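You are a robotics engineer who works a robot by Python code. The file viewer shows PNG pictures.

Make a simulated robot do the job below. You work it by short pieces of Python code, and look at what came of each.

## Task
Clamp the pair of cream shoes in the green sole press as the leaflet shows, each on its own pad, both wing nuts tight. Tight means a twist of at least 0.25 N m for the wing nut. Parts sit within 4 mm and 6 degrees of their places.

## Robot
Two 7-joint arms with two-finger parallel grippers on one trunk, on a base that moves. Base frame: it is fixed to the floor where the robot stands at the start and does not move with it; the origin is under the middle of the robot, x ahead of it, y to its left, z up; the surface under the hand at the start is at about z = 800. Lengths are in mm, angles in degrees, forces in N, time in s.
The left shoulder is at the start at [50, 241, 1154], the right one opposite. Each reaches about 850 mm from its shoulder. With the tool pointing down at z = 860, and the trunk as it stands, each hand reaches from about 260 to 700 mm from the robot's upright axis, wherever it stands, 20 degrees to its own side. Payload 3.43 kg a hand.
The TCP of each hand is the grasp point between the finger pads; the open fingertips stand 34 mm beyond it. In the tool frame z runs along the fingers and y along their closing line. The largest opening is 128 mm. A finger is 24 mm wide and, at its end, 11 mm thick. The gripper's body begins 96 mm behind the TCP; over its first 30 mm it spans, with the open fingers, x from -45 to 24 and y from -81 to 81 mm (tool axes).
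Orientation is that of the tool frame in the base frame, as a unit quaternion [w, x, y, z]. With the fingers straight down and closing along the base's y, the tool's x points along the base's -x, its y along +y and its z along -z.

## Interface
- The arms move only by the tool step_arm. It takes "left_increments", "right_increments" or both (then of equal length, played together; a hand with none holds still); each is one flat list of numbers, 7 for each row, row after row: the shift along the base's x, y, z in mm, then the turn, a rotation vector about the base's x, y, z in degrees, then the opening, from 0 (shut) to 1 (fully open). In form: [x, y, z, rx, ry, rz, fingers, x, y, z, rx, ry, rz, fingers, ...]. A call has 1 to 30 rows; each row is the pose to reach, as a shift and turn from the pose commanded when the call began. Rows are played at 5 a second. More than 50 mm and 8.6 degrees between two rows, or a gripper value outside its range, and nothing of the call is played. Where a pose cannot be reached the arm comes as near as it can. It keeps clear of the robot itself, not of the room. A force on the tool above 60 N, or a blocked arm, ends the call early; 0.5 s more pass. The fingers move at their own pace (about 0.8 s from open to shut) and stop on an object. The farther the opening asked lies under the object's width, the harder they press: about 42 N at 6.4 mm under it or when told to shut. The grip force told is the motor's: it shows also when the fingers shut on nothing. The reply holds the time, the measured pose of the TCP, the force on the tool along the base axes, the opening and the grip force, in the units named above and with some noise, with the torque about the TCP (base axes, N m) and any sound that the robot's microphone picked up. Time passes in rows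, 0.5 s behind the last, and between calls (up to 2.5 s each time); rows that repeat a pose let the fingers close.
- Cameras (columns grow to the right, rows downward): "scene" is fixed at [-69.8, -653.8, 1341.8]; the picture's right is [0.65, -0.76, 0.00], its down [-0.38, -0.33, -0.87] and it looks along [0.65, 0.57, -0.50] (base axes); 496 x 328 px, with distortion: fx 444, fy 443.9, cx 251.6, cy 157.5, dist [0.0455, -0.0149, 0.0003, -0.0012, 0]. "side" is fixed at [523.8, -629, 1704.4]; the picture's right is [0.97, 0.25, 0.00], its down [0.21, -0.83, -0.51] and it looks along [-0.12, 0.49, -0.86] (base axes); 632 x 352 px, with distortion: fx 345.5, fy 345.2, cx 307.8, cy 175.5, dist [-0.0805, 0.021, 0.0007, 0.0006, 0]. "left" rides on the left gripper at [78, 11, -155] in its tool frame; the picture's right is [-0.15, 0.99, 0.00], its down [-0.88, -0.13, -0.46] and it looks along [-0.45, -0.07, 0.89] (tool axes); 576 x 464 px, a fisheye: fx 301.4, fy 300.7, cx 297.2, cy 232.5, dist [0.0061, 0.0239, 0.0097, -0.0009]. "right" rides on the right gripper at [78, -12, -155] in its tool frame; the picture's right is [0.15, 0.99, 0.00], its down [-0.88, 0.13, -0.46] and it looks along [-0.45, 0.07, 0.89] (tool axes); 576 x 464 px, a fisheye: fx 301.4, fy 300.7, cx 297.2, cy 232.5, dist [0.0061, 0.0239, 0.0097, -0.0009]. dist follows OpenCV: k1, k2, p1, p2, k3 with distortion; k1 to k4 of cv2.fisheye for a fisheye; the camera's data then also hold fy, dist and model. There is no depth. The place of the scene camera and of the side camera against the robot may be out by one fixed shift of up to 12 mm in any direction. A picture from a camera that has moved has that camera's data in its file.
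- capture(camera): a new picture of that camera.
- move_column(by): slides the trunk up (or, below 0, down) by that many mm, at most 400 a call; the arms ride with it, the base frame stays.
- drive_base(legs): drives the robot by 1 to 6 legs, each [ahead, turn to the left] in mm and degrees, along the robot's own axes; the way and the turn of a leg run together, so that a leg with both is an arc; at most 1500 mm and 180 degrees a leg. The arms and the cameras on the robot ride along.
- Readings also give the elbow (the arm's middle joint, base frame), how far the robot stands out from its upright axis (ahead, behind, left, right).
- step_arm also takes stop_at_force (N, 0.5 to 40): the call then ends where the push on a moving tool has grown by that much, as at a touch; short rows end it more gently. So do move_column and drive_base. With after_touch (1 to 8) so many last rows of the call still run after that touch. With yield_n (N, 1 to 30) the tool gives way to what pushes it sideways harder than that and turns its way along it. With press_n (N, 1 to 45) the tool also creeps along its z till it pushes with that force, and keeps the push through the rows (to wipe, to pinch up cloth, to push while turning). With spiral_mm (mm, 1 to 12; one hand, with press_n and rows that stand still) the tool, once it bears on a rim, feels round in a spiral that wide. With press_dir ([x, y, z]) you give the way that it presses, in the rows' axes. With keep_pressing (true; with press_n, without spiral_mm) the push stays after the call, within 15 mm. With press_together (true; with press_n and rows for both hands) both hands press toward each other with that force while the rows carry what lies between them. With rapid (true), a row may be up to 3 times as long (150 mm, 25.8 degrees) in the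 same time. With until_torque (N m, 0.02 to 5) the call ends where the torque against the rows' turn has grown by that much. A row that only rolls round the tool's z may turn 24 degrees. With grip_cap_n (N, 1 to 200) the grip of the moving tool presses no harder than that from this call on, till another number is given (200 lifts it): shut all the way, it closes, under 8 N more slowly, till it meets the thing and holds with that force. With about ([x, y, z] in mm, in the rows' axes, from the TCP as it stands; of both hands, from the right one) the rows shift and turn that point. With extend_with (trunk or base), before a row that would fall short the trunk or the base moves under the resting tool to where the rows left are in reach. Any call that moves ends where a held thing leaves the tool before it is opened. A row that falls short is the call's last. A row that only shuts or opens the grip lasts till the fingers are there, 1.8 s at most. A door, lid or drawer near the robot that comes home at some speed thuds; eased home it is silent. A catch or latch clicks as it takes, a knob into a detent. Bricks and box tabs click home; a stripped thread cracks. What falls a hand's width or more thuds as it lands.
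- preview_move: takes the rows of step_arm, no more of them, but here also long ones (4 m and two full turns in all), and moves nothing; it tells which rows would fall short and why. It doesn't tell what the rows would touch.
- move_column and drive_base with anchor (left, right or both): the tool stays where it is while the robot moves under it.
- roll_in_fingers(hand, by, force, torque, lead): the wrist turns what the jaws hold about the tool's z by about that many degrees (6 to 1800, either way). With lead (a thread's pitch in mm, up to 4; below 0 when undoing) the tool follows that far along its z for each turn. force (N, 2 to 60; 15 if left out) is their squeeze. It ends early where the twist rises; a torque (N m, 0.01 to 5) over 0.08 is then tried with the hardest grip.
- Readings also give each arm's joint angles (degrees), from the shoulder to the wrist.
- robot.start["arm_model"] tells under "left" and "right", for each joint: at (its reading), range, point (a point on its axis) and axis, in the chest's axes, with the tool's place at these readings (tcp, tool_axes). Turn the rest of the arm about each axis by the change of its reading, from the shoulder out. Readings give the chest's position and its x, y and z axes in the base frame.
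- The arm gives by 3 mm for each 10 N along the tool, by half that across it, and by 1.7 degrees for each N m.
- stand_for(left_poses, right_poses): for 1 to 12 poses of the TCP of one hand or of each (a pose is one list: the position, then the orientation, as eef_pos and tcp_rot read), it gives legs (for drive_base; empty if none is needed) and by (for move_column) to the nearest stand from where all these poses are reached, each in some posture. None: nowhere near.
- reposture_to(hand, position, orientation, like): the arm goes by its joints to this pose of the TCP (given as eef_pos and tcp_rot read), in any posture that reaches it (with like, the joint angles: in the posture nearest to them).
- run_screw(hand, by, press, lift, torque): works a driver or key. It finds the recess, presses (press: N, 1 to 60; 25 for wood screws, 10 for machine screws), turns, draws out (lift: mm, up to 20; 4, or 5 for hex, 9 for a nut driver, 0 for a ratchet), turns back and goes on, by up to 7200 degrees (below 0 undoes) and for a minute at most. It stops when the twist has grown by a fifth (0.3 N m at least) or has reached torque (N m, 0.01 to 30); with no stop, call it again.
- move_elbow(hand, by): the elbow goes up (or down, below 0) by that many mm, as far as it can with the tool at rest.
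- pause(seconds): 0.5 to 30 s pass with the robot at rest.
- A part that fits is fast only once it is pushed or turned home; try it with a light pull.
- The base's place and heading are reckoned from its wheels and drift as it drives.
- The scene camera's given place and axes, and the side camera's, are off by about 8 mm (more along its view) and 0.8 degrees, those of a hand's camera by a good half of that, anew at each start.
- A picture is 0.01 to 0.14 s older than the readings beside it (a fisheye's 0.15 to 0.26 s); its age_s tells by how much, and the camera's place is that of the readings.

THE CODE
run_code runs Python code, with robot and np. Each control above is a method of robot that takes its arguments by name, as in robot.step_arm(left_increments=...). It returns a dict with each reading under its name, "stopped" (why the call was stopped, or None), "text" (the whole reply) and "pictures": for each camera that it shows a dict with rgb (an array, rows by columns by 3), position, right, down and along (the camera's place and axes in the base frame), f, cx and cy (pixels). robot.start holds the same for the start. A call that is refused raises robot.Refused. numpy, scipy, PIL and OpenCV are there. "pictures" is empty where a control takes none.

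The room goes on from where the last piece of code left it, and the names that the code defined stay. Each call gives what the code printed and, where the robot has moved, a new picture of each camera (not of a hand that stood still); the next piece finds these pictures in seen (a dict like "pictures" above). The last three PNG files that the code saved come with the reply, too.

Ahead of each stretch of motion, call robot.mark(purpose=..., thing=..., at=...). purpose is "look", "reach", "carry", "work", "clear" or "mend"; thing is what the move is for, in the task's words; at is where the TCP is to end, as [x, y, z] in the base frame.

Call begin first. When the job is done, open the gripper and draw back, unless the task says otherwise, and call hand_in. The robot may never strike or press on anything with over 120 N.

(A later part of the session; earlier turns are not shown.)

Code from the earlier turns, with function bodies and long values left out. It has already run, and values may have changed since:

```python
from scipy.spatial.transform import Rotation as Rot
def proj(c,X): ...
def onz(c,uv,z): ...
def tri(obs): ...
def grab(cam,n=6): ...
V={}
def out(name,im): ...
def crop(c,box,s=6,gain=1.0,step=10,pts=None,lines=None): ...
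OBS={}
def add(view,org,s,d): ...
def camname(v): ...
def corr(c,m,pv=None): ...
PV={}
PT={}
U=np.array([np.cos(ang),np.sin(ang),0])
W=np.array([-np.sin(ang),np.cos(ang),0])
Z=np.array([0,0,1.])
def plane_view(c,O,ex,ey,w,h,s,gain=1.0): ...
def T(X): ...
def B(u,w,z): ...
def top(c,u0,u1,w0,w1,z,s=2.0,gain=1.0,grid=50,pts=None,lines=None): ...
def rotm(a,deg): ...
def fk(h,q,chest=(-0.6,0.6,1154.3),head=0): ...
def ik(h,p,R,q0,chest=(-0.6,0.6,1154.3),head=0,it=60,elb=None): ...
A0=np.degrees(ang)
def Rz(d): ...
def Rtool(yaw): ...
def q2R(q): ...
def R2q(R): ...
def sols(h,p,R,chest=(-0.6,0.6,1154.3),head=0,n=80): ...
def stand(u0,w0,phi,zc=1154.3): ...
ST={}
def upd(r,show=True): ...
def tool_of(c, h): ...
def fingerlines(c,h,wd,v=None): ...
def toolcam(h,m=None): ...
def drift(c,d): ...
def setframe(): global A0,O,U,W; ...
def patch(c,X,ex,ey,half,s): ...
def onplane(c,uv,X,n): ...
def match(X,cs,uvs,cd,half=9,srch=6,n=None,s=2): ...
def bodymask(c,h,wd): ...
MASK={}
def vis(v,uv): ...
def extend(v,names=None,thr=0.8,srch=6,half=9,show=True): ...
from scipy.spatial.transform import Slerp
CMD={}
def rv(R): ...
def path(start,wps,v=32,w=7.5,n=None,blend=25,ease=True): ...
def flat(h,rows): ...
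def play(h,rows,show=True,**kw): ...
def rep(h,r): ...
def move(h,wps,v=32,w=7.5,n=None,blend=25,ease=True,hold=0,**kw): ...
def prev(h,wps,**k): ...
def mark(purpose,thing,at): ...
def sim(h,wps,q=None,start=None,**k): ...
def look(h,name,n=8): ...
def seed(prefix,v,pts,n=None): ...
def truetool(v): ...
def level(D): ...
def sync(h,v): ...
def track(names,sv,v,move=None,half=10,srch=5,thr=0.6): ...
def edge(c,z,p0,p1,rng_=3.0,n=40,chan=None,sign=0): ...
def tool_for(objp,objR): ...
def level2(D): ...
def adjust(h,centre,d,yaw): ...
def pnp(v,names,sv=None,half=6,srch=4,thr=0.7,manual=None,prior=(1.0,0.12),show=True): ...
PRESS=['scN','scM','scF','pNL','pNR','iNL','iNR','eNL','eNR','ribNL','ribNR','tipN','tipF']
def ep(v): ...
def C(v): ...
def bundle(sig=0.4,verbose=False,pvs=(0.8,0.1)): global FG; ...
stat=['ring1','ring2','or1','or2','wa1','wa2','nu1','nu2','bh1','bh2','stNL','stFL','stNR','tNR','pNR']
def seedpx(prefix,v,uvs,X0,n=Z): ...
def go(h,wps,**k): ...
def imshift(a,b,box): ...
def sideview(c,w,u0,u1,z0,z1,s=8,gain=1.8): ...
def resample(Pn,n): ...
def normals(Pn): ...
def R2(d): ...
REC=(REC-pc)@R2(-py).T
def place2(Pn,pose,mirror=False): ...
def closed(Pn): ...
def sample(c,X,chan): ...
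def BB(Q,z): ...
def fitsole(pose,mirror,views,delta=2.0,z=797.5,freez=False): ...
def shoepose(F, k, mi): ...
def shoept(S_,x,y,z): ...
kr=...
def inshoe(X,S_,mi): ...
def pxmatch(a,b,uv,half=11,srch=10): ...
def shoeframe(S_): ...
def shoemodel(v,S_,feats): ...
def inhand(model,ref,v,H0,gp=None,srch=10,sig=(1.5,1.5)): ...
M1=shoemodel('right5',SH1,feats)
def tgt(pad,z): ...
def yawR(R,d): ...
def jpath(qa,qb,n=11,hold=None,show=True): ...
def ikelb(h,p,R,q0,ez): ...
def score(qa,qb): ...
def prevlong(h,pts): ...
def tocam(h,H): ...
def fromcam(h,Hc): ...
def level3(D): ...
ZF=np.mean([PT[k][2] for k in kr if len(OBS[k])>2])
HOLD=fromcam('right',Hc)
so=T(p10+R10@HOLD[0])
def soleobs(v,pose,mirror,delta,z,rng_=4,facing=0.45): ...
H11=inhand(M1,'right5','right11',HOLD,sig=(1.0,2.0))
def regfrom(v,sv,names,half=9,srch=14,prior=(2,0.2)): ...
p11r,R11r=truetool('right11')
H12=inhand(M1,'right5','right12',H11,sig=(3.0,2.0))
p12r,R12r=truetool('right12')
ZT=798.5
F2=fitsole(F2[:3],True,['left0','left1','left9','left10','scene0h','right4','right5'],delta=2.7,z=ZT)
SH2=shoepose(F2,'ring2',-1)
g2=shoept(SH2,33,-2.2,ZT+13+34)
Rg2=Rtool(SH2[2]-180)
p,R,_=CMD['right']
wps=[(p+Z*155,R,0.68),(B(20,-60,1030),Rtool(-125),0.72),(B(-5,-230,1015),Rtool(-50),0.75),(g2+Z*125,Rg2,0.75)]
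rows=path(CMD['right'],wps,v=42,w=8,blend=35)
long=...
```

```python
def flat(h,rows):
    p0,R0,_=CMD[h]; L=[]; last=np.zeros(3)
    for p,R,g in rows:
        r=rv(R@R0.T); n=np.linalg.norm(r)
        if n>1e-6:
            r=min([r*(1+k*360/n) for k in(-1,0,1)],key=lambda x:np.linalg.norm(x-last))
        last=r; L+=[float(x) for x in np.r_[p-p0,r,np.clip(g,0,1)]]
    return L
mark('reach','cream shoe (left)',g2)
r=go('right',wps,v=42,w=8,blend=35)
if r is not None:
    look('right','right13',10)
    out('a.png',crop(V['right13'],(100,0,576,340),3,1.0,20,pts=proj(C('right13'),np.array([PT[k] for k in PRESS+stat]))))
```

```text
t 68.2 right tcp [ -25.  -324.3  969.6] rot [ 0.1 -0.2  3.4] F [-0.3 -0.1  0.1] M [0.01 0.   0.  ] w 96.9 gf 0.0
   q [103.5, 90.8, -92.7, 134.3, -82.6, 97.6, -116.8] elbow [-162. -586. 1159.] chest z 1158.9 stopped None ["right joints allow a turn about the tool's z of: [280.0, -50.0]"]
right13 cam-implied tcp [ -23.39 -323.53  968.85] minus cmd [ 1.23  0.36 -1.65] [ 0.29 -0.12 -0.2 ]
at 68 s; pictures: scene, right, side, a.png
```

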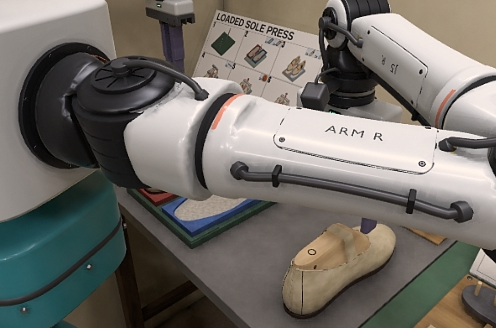

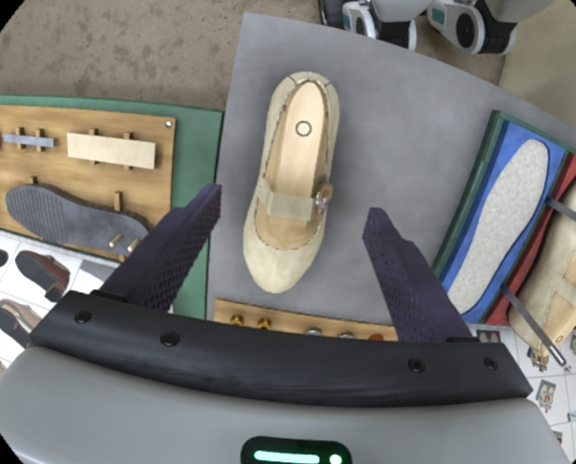

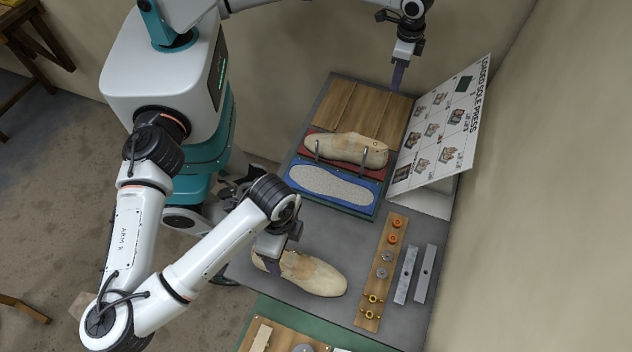

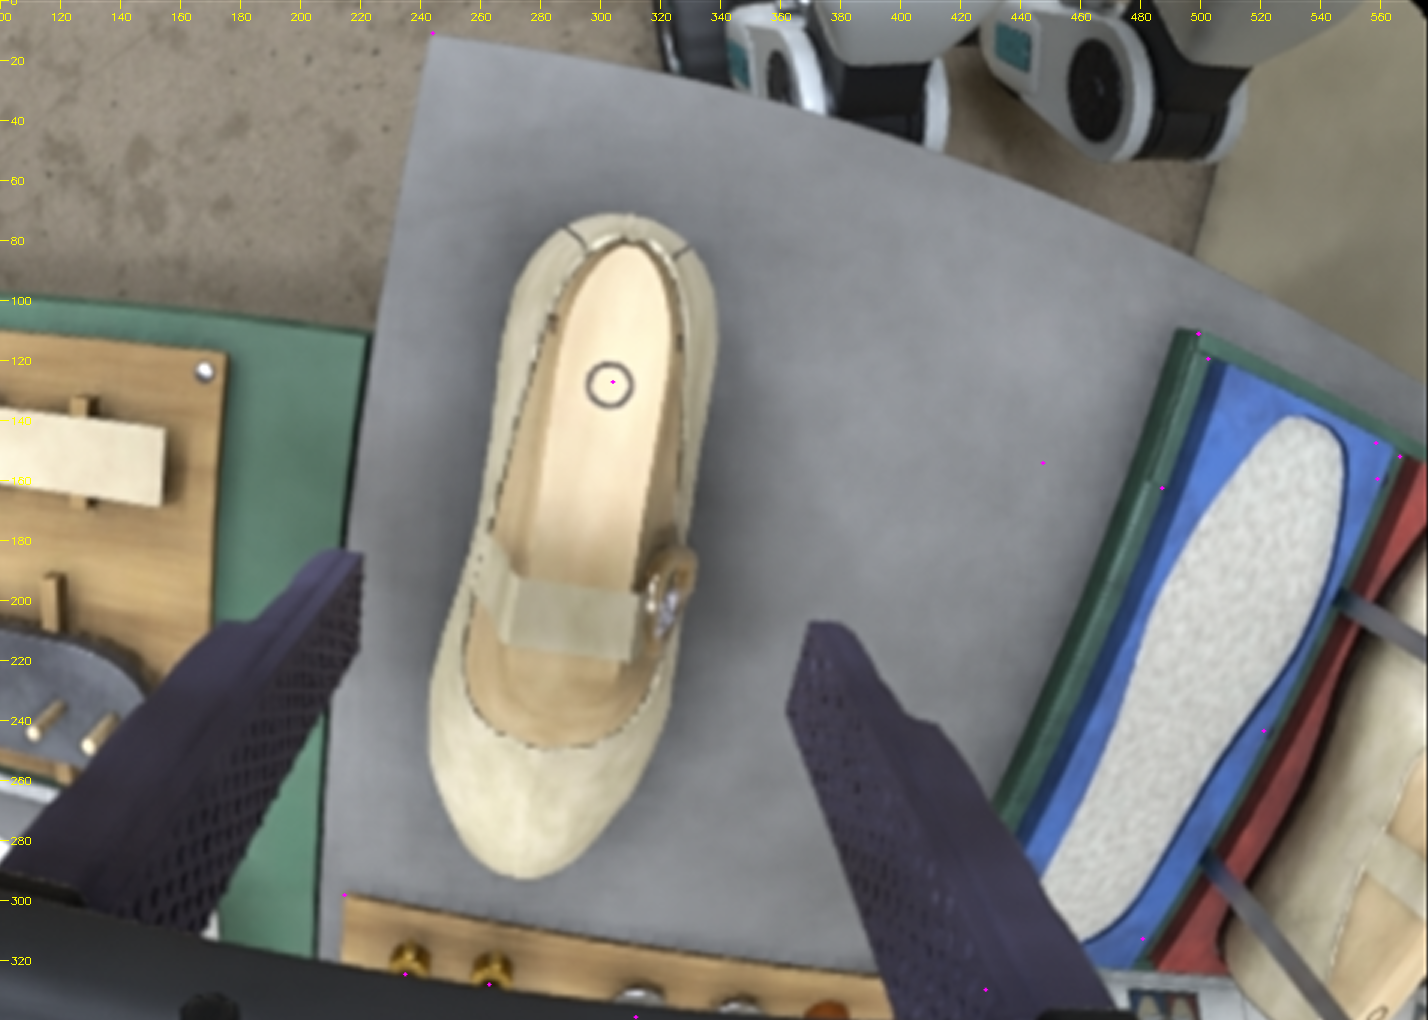

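```python
m={'ring2':(100+610/3,385/3),'stNR':(100+344/3,893/3),'pNR':(100+1196/3,329/3)}
obs=pnp('right13',['pb0','pb1','pb2','tNR'],manual=m,half=9,prior=(1.5,0.2))
sync('right','right13')
long=[(g2,Rg2,0.75),(g2+Z*70,Rg2,0.75),(B(10,-220,930),Rtool(-90),0.75),(B(33,-110,930),Rtool(-175),0.75),(B(33,-61,870),Rtool(-180),0.75)]
t=prevlong('right',long); print(t)
if 'every row' in t:
    r=go('right',[(g2,Rg2,0.75)],v=28)
    look('right','right14',10)
    out('a.png',crop(V['right14'],(160,0,576,340),3,1.0,20,pts=proj(C('right14'),np.array([PT[k] for k in PRESS+stat]))))
```

```text
right13 tcp [ -23.92 -322.91  968.13] rot [ 0.16 -0.32  3.28] pv [ 1.36 -1.18  0.47 -0.17 -0.22  0.07] {'ring2': [-0.0, -0.9], 'stNR': [0.3, 0.6], 'pNR': [1.2, 0.9], 'pb0': [-0.2, -0.1], 'pb1': [-0.2, -0.1], 'pb2': [-0.4, -0.0]}
every row is in reach
t 70.0 right tcp [ -25.1 -324.6  845.8] rot [0.  0.  3.9] F [-0.6 -0.2 -0.1] M [-0.02 -0.03  0.02] w 96.9 gf 0.1
   q [86.6, 89.2, -104.3, 132.9, -102.1, 77.2, -116.4] elbow [-154. -585. 1154.] chest z 1158.9 stopped None ["right joints allow a turn about the tool's z of: [280.0, -50.0]"]
right14 cam-implied tcp [ -24.97 -324.35  845.65] minus cmd [-0.36 -0.46  0.15] [-0.01  0.19  0.23]
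at 70 s; pictures: scene, right, side, a.png
```

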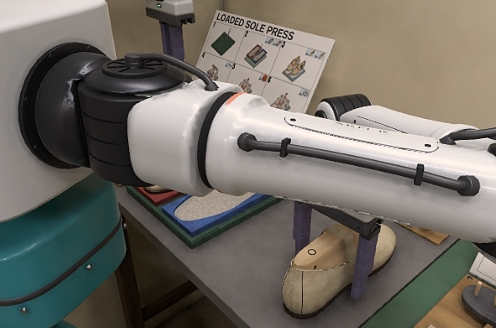

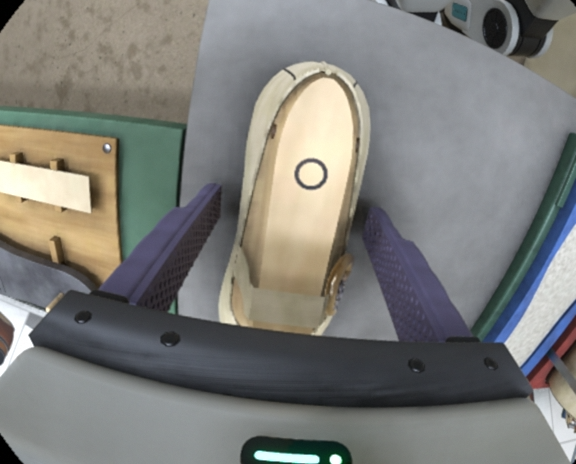

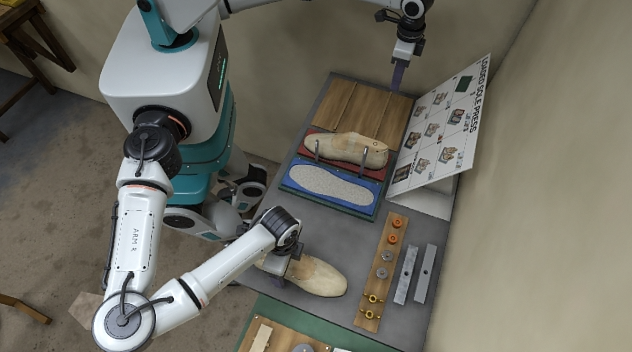

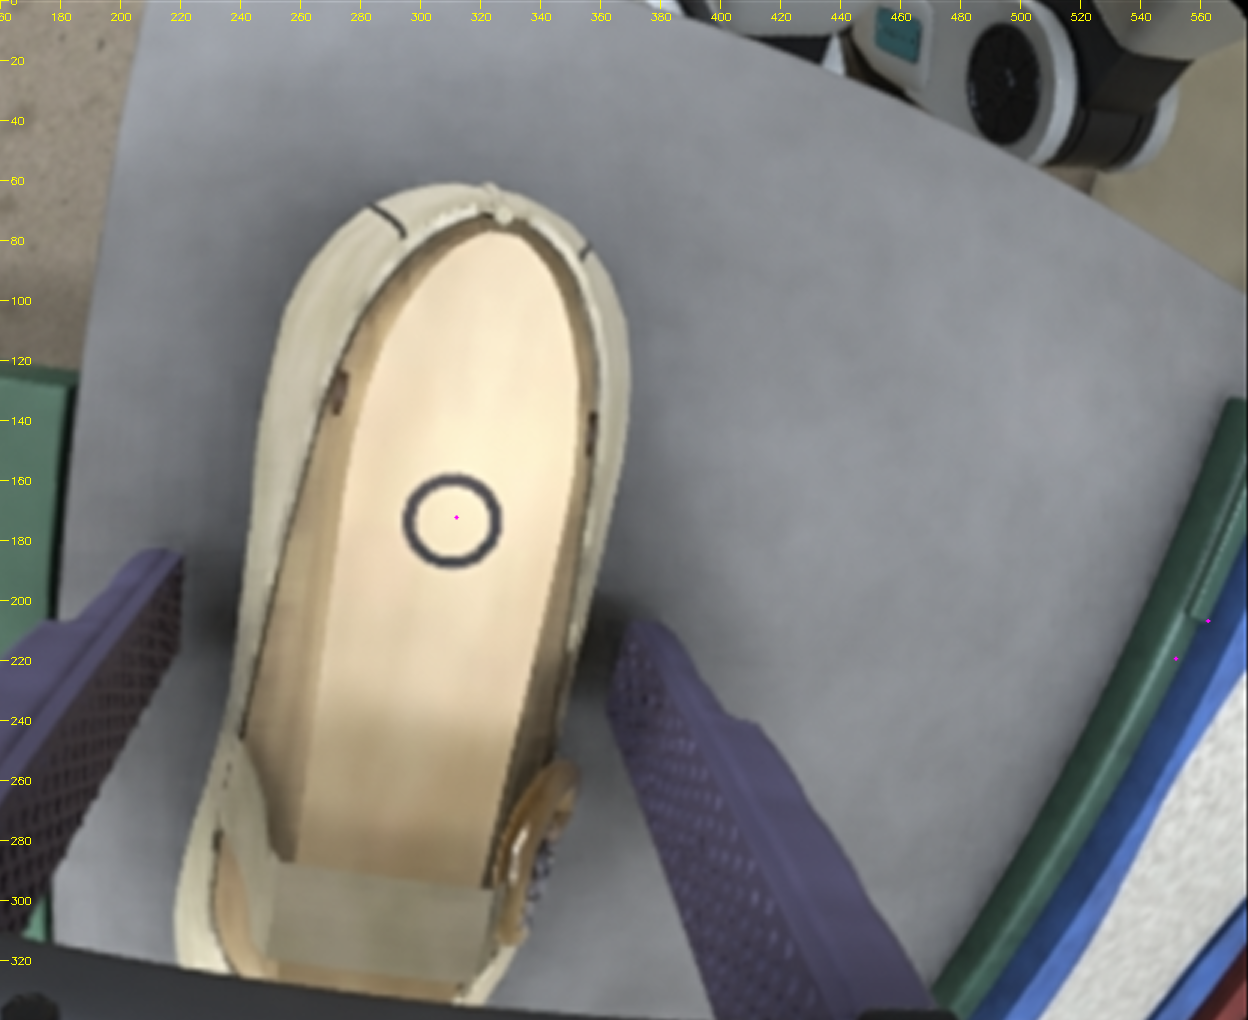

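```python
r1=pxmatch('right5','right14',(313.5,167.8),19,10); print(r1)
obs=pnp('right14',[],manual={'ring2':r1[0],'eNR':(160+1203/3,621/3)},prior=(1.2,0.12))
p14,R14=truetool('right14')
feats2=[(tuple(r1[0]),0,19),((256,286.5),0,9),((322,295),0,9),((326,70),-6,10),((291,73),-25,9),((272,130),-12,10),((357,144),-12,10),((335,280),-18,12)]
o2=B(SH2[0],SH2[1],PT['ring2'][2]-93.0); R2_=Rz(A0+SH2[2])
M2=[(uv,R2_.T@(onz(C('right14'),[uv],PT['ring2'][2]+dz)[0]-o2),hf) for uv,dz,hf in feats2]
for a,b in zip(M1,M2): print(np.round(a[1],1),np.round(b[1],1))
H14=(R14.T@(o2-p14),R14.T@R2_); print('tool in shoe',-H14[1].T@H14[0])
p,R,_=CMD['right']
r=play('right',[(p,R,0.0)])
look('right','right15',8)
H15=inhand(M2,'right14','right15',H14,sig=(2,1.0)); print('tool in shoe',-H15[1].T@H15[0])
```

```text
(array([310.81823236, 173.68314685]), np.float32(0.98118186))
right14 tcp [ -25.78 -324.08  846.49] rot [0.06 0.19 3.86] pv [ 0.29 -0.28 -1.09 -0.    0.05  0.04] {'ring2': [-0.0, -0.0], 'eNR': [0.1, 0.1]}
[82.4  2.1 91.4] [82.5 -2.3 93. ]
[28.6 17.1 91.4] [29.2 12.6 93. ]
[ 28.6 -12.4  91.4] [ 29.3 -16.8  93. ]
[120.2   3.   85.4] [120.3  -1.6  87. ]
[118.5  15.9  66.4] [118.3  11.1  68. ]
[94.4 18.5 79.4] [94.6 14.5 81. ]
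[ 94.4 -14.6  79.4] [ 94.6 -19.1  81. ]
[26.1 26.7 73.4] [ 25.9 -25.4  75. ]
tool in shoe [34.17740164 -2.09160911 47.99774436]
t 71.2 right tcp [ -25.5 -325.   845.8] rot [0.  0.  3.9] F [0.3 1.3 0.6] M [-0.09  0.03  0.13] w 72.0 gf 41.9
   q [86.6, 89.3, -104.3, 133.0, -102.2, 77.3, -116.4] elbow [-155. -586. 1153.] chest z 1158.9 stopped None ["right joints allow a turn about the tool's z of: [280.0, -50.0]"]
right15 cam-implied tcp [ -25.38 -324.73  845.66] minus cmd [-0.77 -0.83  0.16] [-0.09  0.16  0.24]
in hand change [ 0.69  0.42  1.9   0.06 -0.45  0.01] n 8 rms px 0.33
tool in shoe [33.67770677 -2.48188461 46.09280275]
at 71 s; pictures: scene, right, side
```

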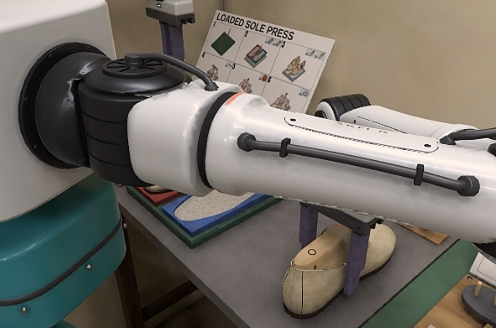

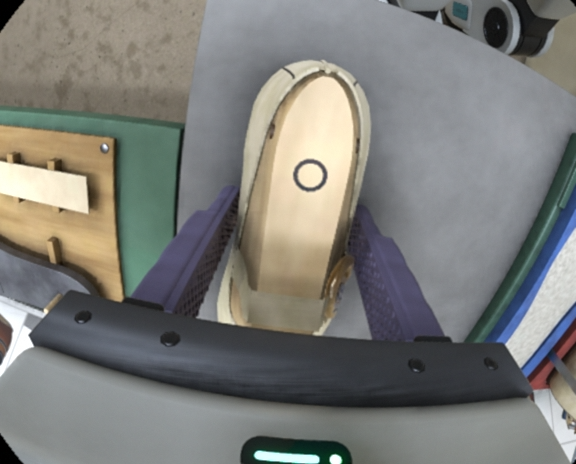

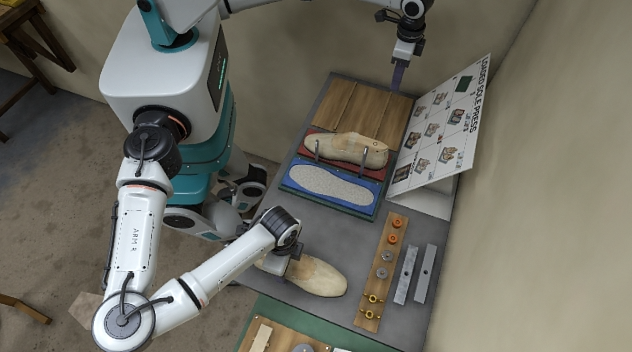

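```python
def path(start,wps,v=32,w=7.5,n=None,blend=25,ease=True):
    Ps=[np.array(start[0],float)]; Rs=[start[1]]; G=[start[2]]
    for p,R,g in wps:
        Ps.append(np.array(p,float)); Rs.append(Rs[-1] if R is None else R); G.append(G[-1] if g is None else g)
    Ps=np.array(Ps)
    seg=[max(np.linalg.norm(Ps[i+1]-Ps[i])/v,np.linalg.norm(rv(Rs[i+1]@Rs[i].T))/w,1e-3) for i in range(len(Ps)-1)]
    s=np.r_[0,np.cumsum(seg)]; sl=Slerp(s,Rot.from_matrix(np.array(Rs)))
    def pos(t):
        for i in range(1,len(Ps)-1):
            l0=np.linalg.norm(Ps[i]-Ps[i-1]); l1=np.linalg.norm(Ps[i+1]-Ps[i])
            a=seg[i-1]*min(0.5,blend/max(l0,1e-6)); b=seg[i]*min(0.5,blend/max(l1,1e-6))
            if blend and s[i]-a<t<s[i]+b:
                x=(t-s[i]+a)/(a+b); A_=Ps[i]+(Ps[i-1]-Ps[i])*a/seg[i-1]; B_=Ps[i]+(Ps[i+1]-Ps[i])*b/seg[i]
                return (1-x)**2*A_+2*x*(1-x)*Ps[i]+x*x*B_
        return np.array([np.interp(t,s,Ps[:,k]) for k in range(3)])
    e0,e1=([0.5],[0.65,0.3,0.06]) if ease is True else (([],[]) if not ease else ease)
    k=max(0,int(np.ceil(s[-1]-sum(e0)-sum(e1)))) if n is None else n
    wts=np.array(list(e0)+[1.0]*k+list(e1)) if k+len(e0)+len(e1) else np.ones(1)
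    ts=np.minimum(np.cumsum(wts)/wts.sum()*s[-1],s[-1])
    return [(pos(t),sl(t).as_matrix(),float(np.interp(t,s,G))) for t in ts]
PADB=np.array([0.4,-59.3,0.15])
HOLD=H15; pp,Rr=tool_for(*tgt(PADB,ZF)); print(T(pp))
CMD['right'][2]=0; p,R,_=CMD['right']
zc=912
wps=[(p+Z*45,Rz(-3)@R,0),(B(5,-250,zc),Rtool(-70),0),(B(30,-140,zc),Rtool(-155),0),(B(T(pp)[0]-0.5,-75,zc-4),Rr,0),(pp+Z*10-U*0.5,Rr,0)]
print(len(path(CMD['right'],wps,v=34,w=8.3)))
mark('carry','cream shoe (left)',pp)
r=go('right',wps,v=34,w=8.3)
if r is not None:
    look('right','right16',10)
    H16=inhand(M2,'right14','right16',HOLD,sig=(1.0,2.0))
    out('a.png',crop(V['right16'],(40,0,576,340),2.7,1.1,20,pts=proj(C('right16'),np.array([PT[k] for k in PRESS+['pFL','pFR','or1','or2','stNL']]))))
```

```text
[ 34.08408891 -61.69370817 871.18741662]
27
t 77.1 right tcp [ 32.9 -63.1 882. ] rot [   0.     0.  -179.2] F [-0.7 -0.1 -6.3] M [-0.01 -0.14  0.01] w 72.0 gf 41.5
   q [89.9, 35.8, -96.8, 103.2, -91.6, 83.4, 89.1] elbow [  11. -363. 1152.] chest z 1155.5 stopped None ["right joints allow a turn about the tool's z of: [80.0, -260.0]"]
right16 cam-implied tcp [ 33.09 -64.4  880.8 ] minus cmd [-0.49 -2.7  -0.38] [ 0.15 -0.25  0.56]
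in hand change [ 0.36  0.05  0.65 -0.13 -0.92  0.25] n 6 rms px 0.27
at 77 s; pictures: scene, right, side, a.png
```

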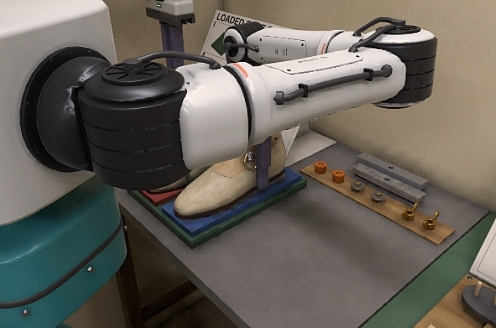

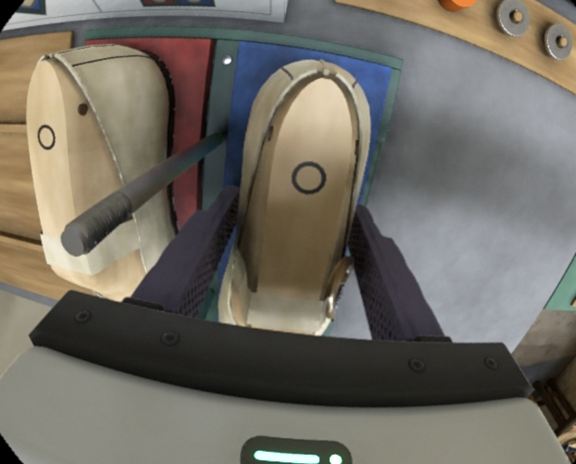

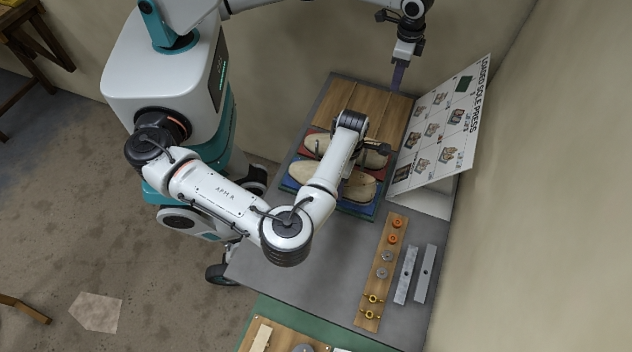

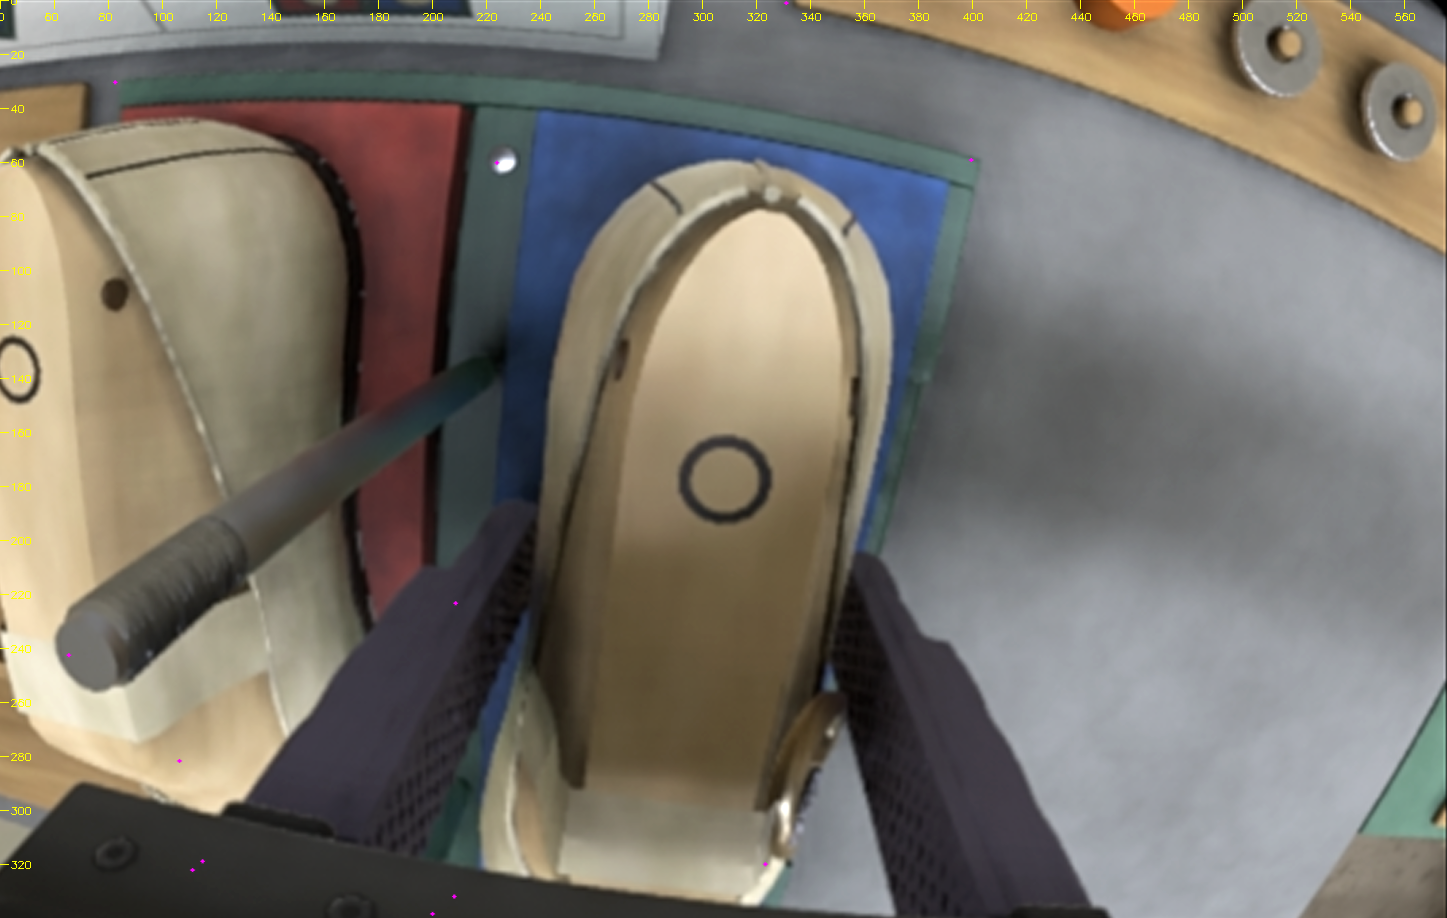

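```python
add('right16',(40,0),2.7,dict(tipF=(88,652),scF=(504,160),pFR=(981,159),pFL=(119,83),wa1=(1290,44),wa2=(1410,110)))
Hc=tocam('right',H16)
bundle()
ZF=np.mean([PT[k][2] for k in kr if len(OBS[k])>2]); ZR=ZF+3.3
p16,R16=truetool('right16'); HOLD=fromcam('right',Hc)
so=T(p16+R16@HOLD[0]); sr=Rz(-A0)@rv(R16@HOLD[1]@Rz(-A0)); print('shoe',so,sr,'felt',ZF,np.round(PV['right16'],2),T(p16))
c=C('right16')
print('blue far',edge(c,ZR,(138,-107),(138,-80),chan=(-1,0,1),sign=1),edge(c,ZR,(138,-35),(138,-12),chan=(-1,0,1),sign=1),'blue R',edge(c,ZR,(70,-109),(135,-109),chan=(-1,0,1),sign=1),'blue L',edge(c,ZR,(85,-9.3),(135,-9.3),chan=(-1,0,1),sign=-1))
print('tipF',T(PT['tipF']),'tipN',T(PT['tipN']))
```

```text
cost 207.2 dof 688 FG [65.3 11.6 34. ] drift [-3.16 -1.1   0.22] [-0.32  0.25 -0.02] [0.5  0.66 0.06]
left [ 4.66  1.15 -5.71 -0.45  0.52  0.42] [0.37 0.42 0.96 0.07 0.07 0.08]
right [ 3.3  -0.8   5.03  0.38 -0.29 -0.54] [0.33 0.39 0.91 0.06 0.06 0.07]
frame [469.37 -71.97   0.  ] -7.896
ring2 [ -74.4 -327.   891.4] [0.4 0.4 1. ] 15 {'right7': [1.6, 0.0]}
rFR [140.7 151.5 828.4] [0.8 0.6 1.1] 4 {'side0': [-0.5, 1.5]}
shoe [ -0.52487498 -59.87211939 834.61269334] [ 0.11734904 -1.10883132  0.75553644] felt 825.0383241610673 [-1.59  0.17  0.17 -0.02 -0.15  0.07] [ 32.33062406 -62.24425823 880.75874008]
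blue far ([138.2, -107.0], [138.05, -80.0], 0.05) ([137.81, -35.0], [137.76, -12.0], 0.03) blue R ([70.0, -109.17], [135.0, -108.98], 0.06) blue L ([85.0, -8.91], [135.0, -8.92], 0.06)
tipF [ 68.53422827   0.04137873 974.75988262] tipN [-69.58233812   0.37357887 932.94211201]
at 77 s; pictures: none, as the robot has not moved
```

```python
cen=p16+R16@HOLD[0]
Rc=Rz(-0.65)@rotm(W,0.9)
p,R,_=CMD['right']; p=p+(Rc-np.eye(3))@(p16-cen)+Rz(A0)@[0.5,0.7,0]; R=Rc@R
rows=[(p-Z*d,R,0) for d in (1.5,3.5,5.5,7,8.2,9.4,10.6,11.8,13,14.2)]
r=play('right',rows,stop_at_force=8)
look('right','right17',8)
H17=inhand(M2,'right14','right17',HOLD,sig=(1.0,2.0))
obs=pnp('right17',['scF','pFL','pFR','wa1','wa2','tipF'],sv='right16',half=7,srch=5,prior=(2,0.2))
p17,R17=truetool('right17'); print('shoe',T(p17+R17@H17[0]),Rz(-A0)@rv(R17@H17[1]@Rz(-A0)))
```

```text
t 79.8 right tcp [ 34.9 -61.7 871.5] rot [  1.6  -0.1 179.9] F [-1.3  0.9 -2.9] M [ 0.1  -0.07 -0.01] w 72.0 gf 41.7
   q [88.7, 35.5, -96.9, 101.7, -91.6, 82.6, 88.8] elbow [  12. -359. 1150.] chest z 1155.4 stopped stopped in row 10 (right hand): the force on the tool changed by as much as was asked; the commanded pose now lies on the row's line, as far along as the tool got ["right joints allow a turn about the tool's z of: [80.0, -260.0]", "stopped in row 10 (right hand): the force on the tool changed by as much as was asked; the commanded pose now lies on the row's line, as far along as the tool got"]
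right17 cam-implied tcp [ 34.3  -62.61 871.1 ] minus cmd [-0.64 -0.89 -0.4 ] [ 0.1  -0.08  0.1 ]
in hand change [ 0.27 -0.1   0.2  -0.11 -0.34  0.12] n 6 rms px 0.46
right17 tcp [ 33.64 -61.53 871.11] rot [  1.52  -0.48 179.83] pv [-0.56  0.48  0.24  0.01 -0.21  0.04] {'scF': [0.2, 0.2], 'pFL': [-0.2, -0.2], 'pFR': [-0.1, -0.0]}
shoe [  0.4768554  -58.71596944 825.51324075] [ 0.18197021 -0.52055785 -0.01963916]
at 80 s; pictures: scene, right, side
```

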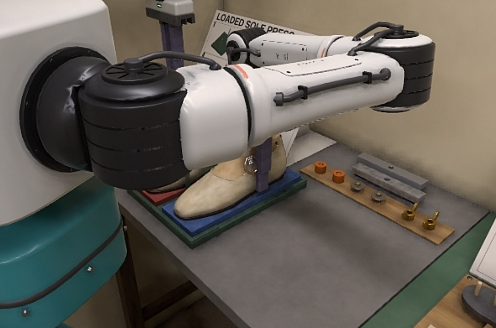

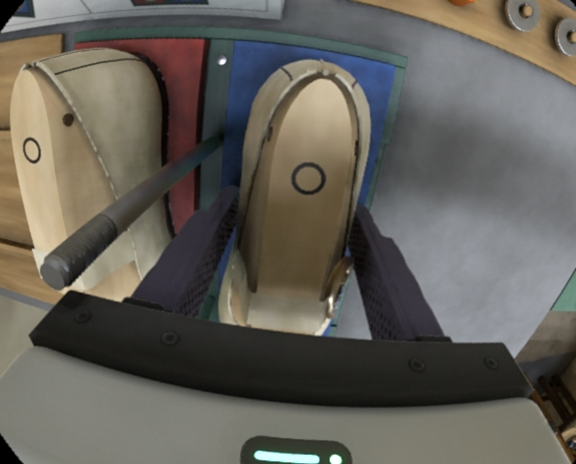

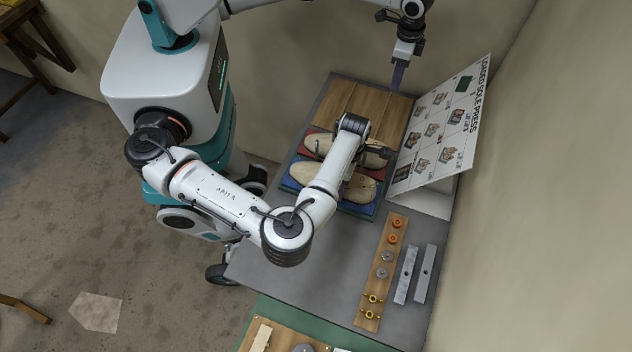

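```python
sync('right','right17'); CMD['right'][2]=0
p,R,_=CMD['right']
bh1=T(PT['bh1']); print(bh1,T(PT['bh2']),[np.round(T(PT[k]),1) for k in ['b1LN','b1LF','b1RN','b1RF']])
gb=B(bh1[0],bh1[1],841.5)
wps=[(p+Z*105-U*2,Rtool(-180),0.68),(B(200,-190,965),Rtool(-110),0.36),(gb+Z*50,Rtool(-90),0.3)]
t=prev('right',wps,v=38,w=8,blend=35); print(t)
if 'every row' in t:
    mark('clear','cream shoe (left)',p+Z*105)
    play('right',[(p-Z*0.8,R,0),(p-Z*0.8,R,0.68)],show=False)
    look('right','right18',6)
    H18=inhand(M2,'right14','right18',H17,sig=(3.0,2.0))
    obs=pnp('right18',['scF','pFL','pFR','wa1','wa2','tipF'],sv='right16',half=7,srch=5,prior=(2,0.2))
    p18,R18=truetool('right18'); print('shoe',T(p18+R18@H18[0]),Rz(-A0)@rv(R18@H18[1]@Rz(-A0)))
    mark('reach','bar',gb)
    r=go('right',wps,v=38,w=8,blend=35)
    look('right','right19',10)
    out('a.png',crop(V['right19'],(40,0,576,340),2.7,1.1,20,pts=proj(C('right19'),np.array([PT[k] for k in PT if k[:2] in('b1','b2','bh','or','wa','nu','st')]))))
```

```text
[ 268.98959546 -230.31286315  820.46252454] [ 315.73871904 -208.37184757  820.49988201] [array([ 255.9, -150.3,  820.4]), array([ 282.3, -149.8,  820.5]), array([ 255.9, -310.2,  820.3]), array([ 282.7, -310.2,  820.3])]
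every row is in reach
right18 cam-implied tcp [ 34.42 -64.16 870.33] minus cmd [ 0.79 -2.63  0.02] [-0.24 -0.14  0.14]
in hand change [ 0.01  0.    0.06 -0.01  0.05 -0.06] n 6 rms px 0.4
right18 tcp [ 33.62 -61.8  871.15] rot [  1.32  -0.52 179.84] pv [-1.58  0.87 -0.48  0.03 -0.29 -0.01] {'scF': [0.3, 0.2], 'pFL': [-0.3, -0.2], 'pFR': [-0.2, 0.0]}
shoe [  0.54965659 -58.93577518 825.56520976] [ 0.2002291  -0.5998854  -0.07558684]
t 84.5 right tcp [ 270.3 -231.3  892.1] rot [  0.1  -0.2 -89.8] F [ 0.3 -0.1 -0.3] M [ 0.02 -0.04  0.01] w 38.8 gf 0.2
   q [87.3, 39.4, -91.1, 50.7, -90.1, 86.3, -56.5] elbow [  11. -381. 1146.] chest z 1158.7 stopped None ["right joints allow a turn about the tool's z of: [230.0, -110.0]"]
right19 cam-implied tcp [ 270.56 -230.94  892.47] minus cmd [ 1.57 -0.62  0.97] [ 0.07 -0.35  0.21]
at 85 s; pictures: scene, right, side, a.png
```

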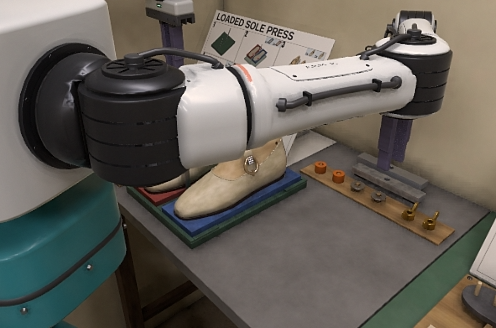

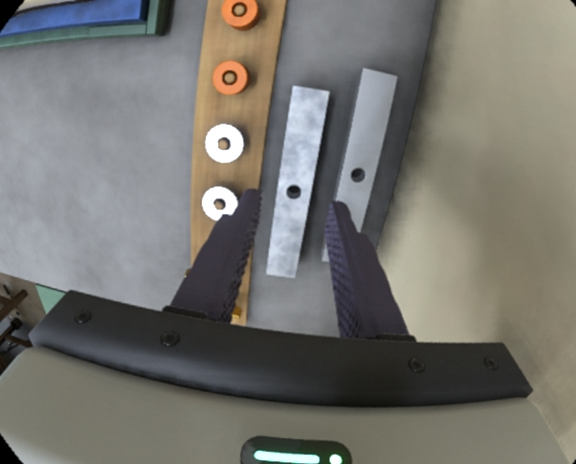

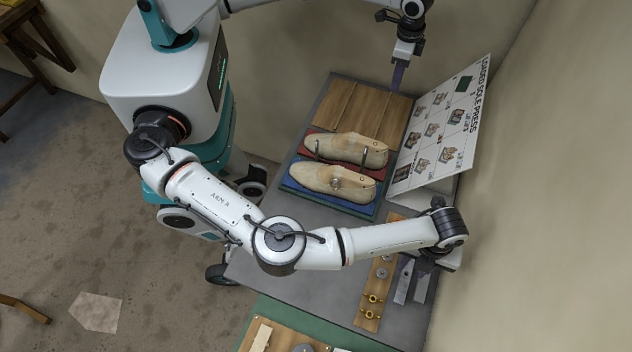

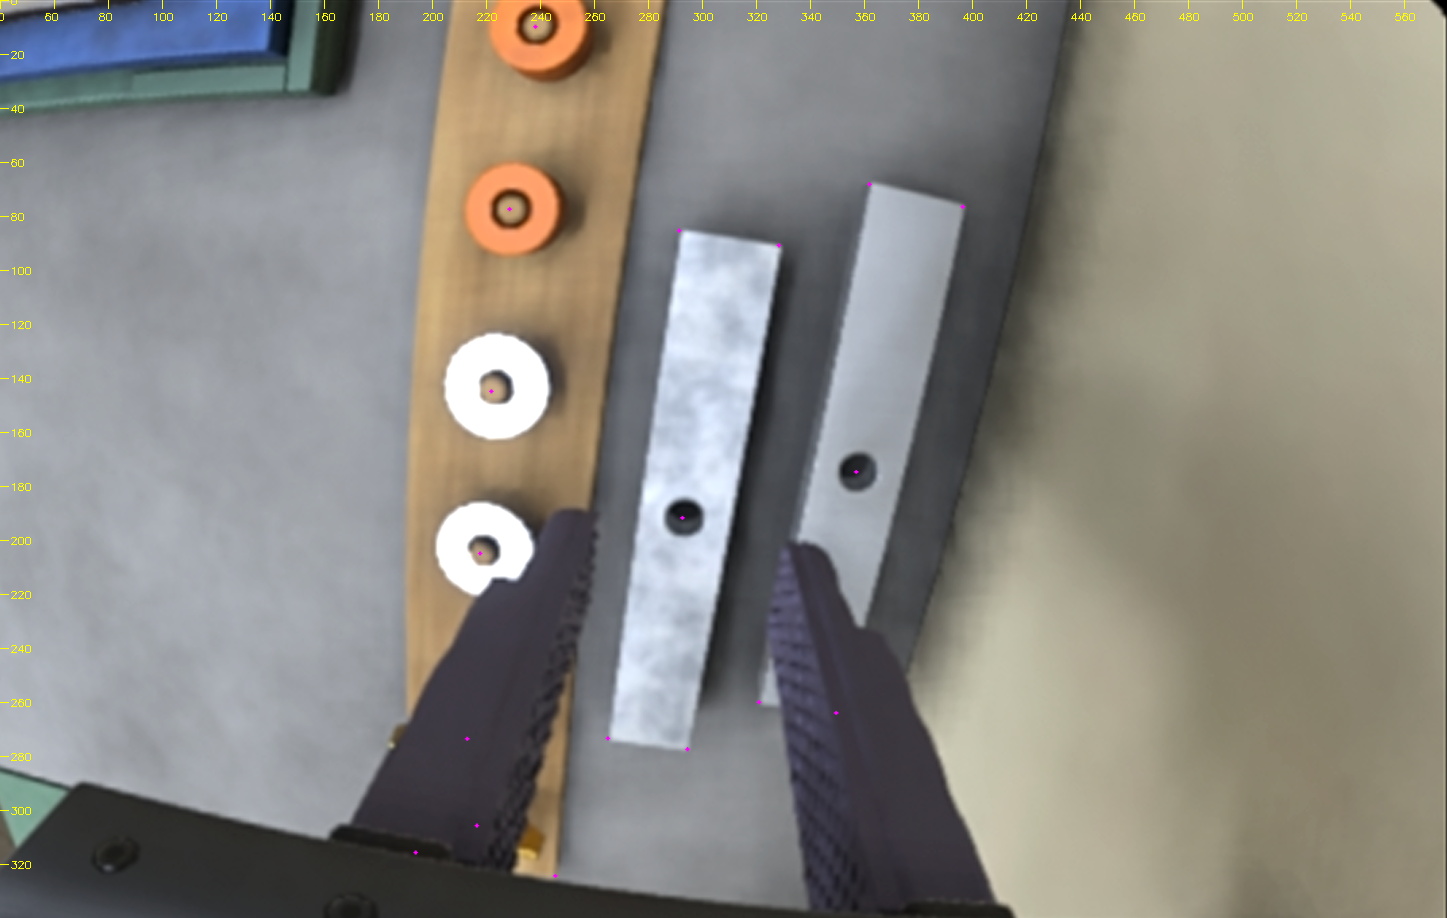

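```python
V['scene4']=grab('scene',12); V['side4']=grab('side',12); V['left17']=grab('left',8); MASK['left17']=MASK['left13']
Q=closed(place2(REC,PADB,True))
out('a.png',crop(V['scene4'],(160,150,310,245),9,1.7,10))
out('b.png',crop(V['left17'],(0,0,200,280),5,1.9,20))
add('right19',(40,0),2.7,dict(bh1=(684,517),bh2=(857,471),or2=(511,209),or1=(537,26),b1LN=(681,229),b1LF=(781,245),b1RN=(609,739),b1RF=(689,750),b2LN=(871,182),b2LF=(965,204),b2RN=(761,703),wa1=(494,391),wa2=(482,553),pFR=(312,92)))
bundle()
for k in ['bh1','bh2','b1LN','b1LF','b1RN','b1RF','b2LN','b2LF','b2RN','b2RF','or1','or2','wa1','wa2','nu1','nu2','tipN','tipF']: print(k,np.round(T(PT[k]),1))
c=C('right19'); print(np.round(T(truetool('right19')[0]),1),np.round(PV['right19'],2))
print('table far edge',edge(c,798.5,(357,-260),(357,-130),6,chan=(1,1,0),sign=1),edge(C('right8'),798.5,(357,-400),(357,-200),6,chan=(1,1,0),sign=1))
out('c.png',top(c,180,380,-330,-80,820.3,5,1.1,10))
```

```text
cost 209.8 dof 716 FG [65.2 11.6 34. ] drift [-3.19 -1.16  0.23] [-0.33  0.2  -0.01] [0.49 0.66 0.06]
left [ 4.65  1.14 -5.69 -0.46  0.53  0.41] [0.36 0.42 0.96 0.07 0.07 0.07]
right [ 3.24 -0.78  5.07  0.38 -0.28 -0.55] [0.31 0.39 0.88 0.06 0.06 0.07]
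frame [469.4  -71.95   0.  ] -7.877
ring2 [ -74.4 -327.   891.4] [0.4 0.4 1. ] 15 {'right7': [1.6, 0.0]}
rFR [140.7 151.5 828.4] [0.8 0.6 1.1] 4 {'side0': [-0.5, 1.5]}
bh1 [ 268.9 -230.2  820.5]
bh2 [ 315.5 -208.3  820.6]
b1LN [ 255.9 -150.1  820.5]
b1LF [ 282.4 -149.9  820.5]
b1RN [ 255.8 -310.3  820.4]
b1RF [ 282.6 -310.3  820.4]
b2LN [ 303.  -128.2  820.4]
b2LF [ 329.4 -128.   820.4]
b2RN [ 302.7 -288.5  820.4]
b2RF [ 328.6 -288.6  820.4]
or1 [210.9 -99.8 822.6]
or2 [ 210.9 -149.9  822.6]
wa1 [ 210.9 -200.6  820.8]
wa2 [ 210.7 -250.1  820.6]
nu1 [ 207.3 -321.3  817.1]
nu2 [ 210.9 -361.   817. ]
tipN [-69.6   0.4 932.9]
tipF [ 68.5   0.  974.7]
[ 270.  -231.1  892.2] [-0.33 -0.05  0.19  0.03 -0.05  0.04]
table far edge ([354.18, -260.0], [354.97, -130.0], 0.1) ([352.39, -400.0], [350.41, -200.0], 0.62)
at 85 s; pictures: a.png, b.png, c.png
```

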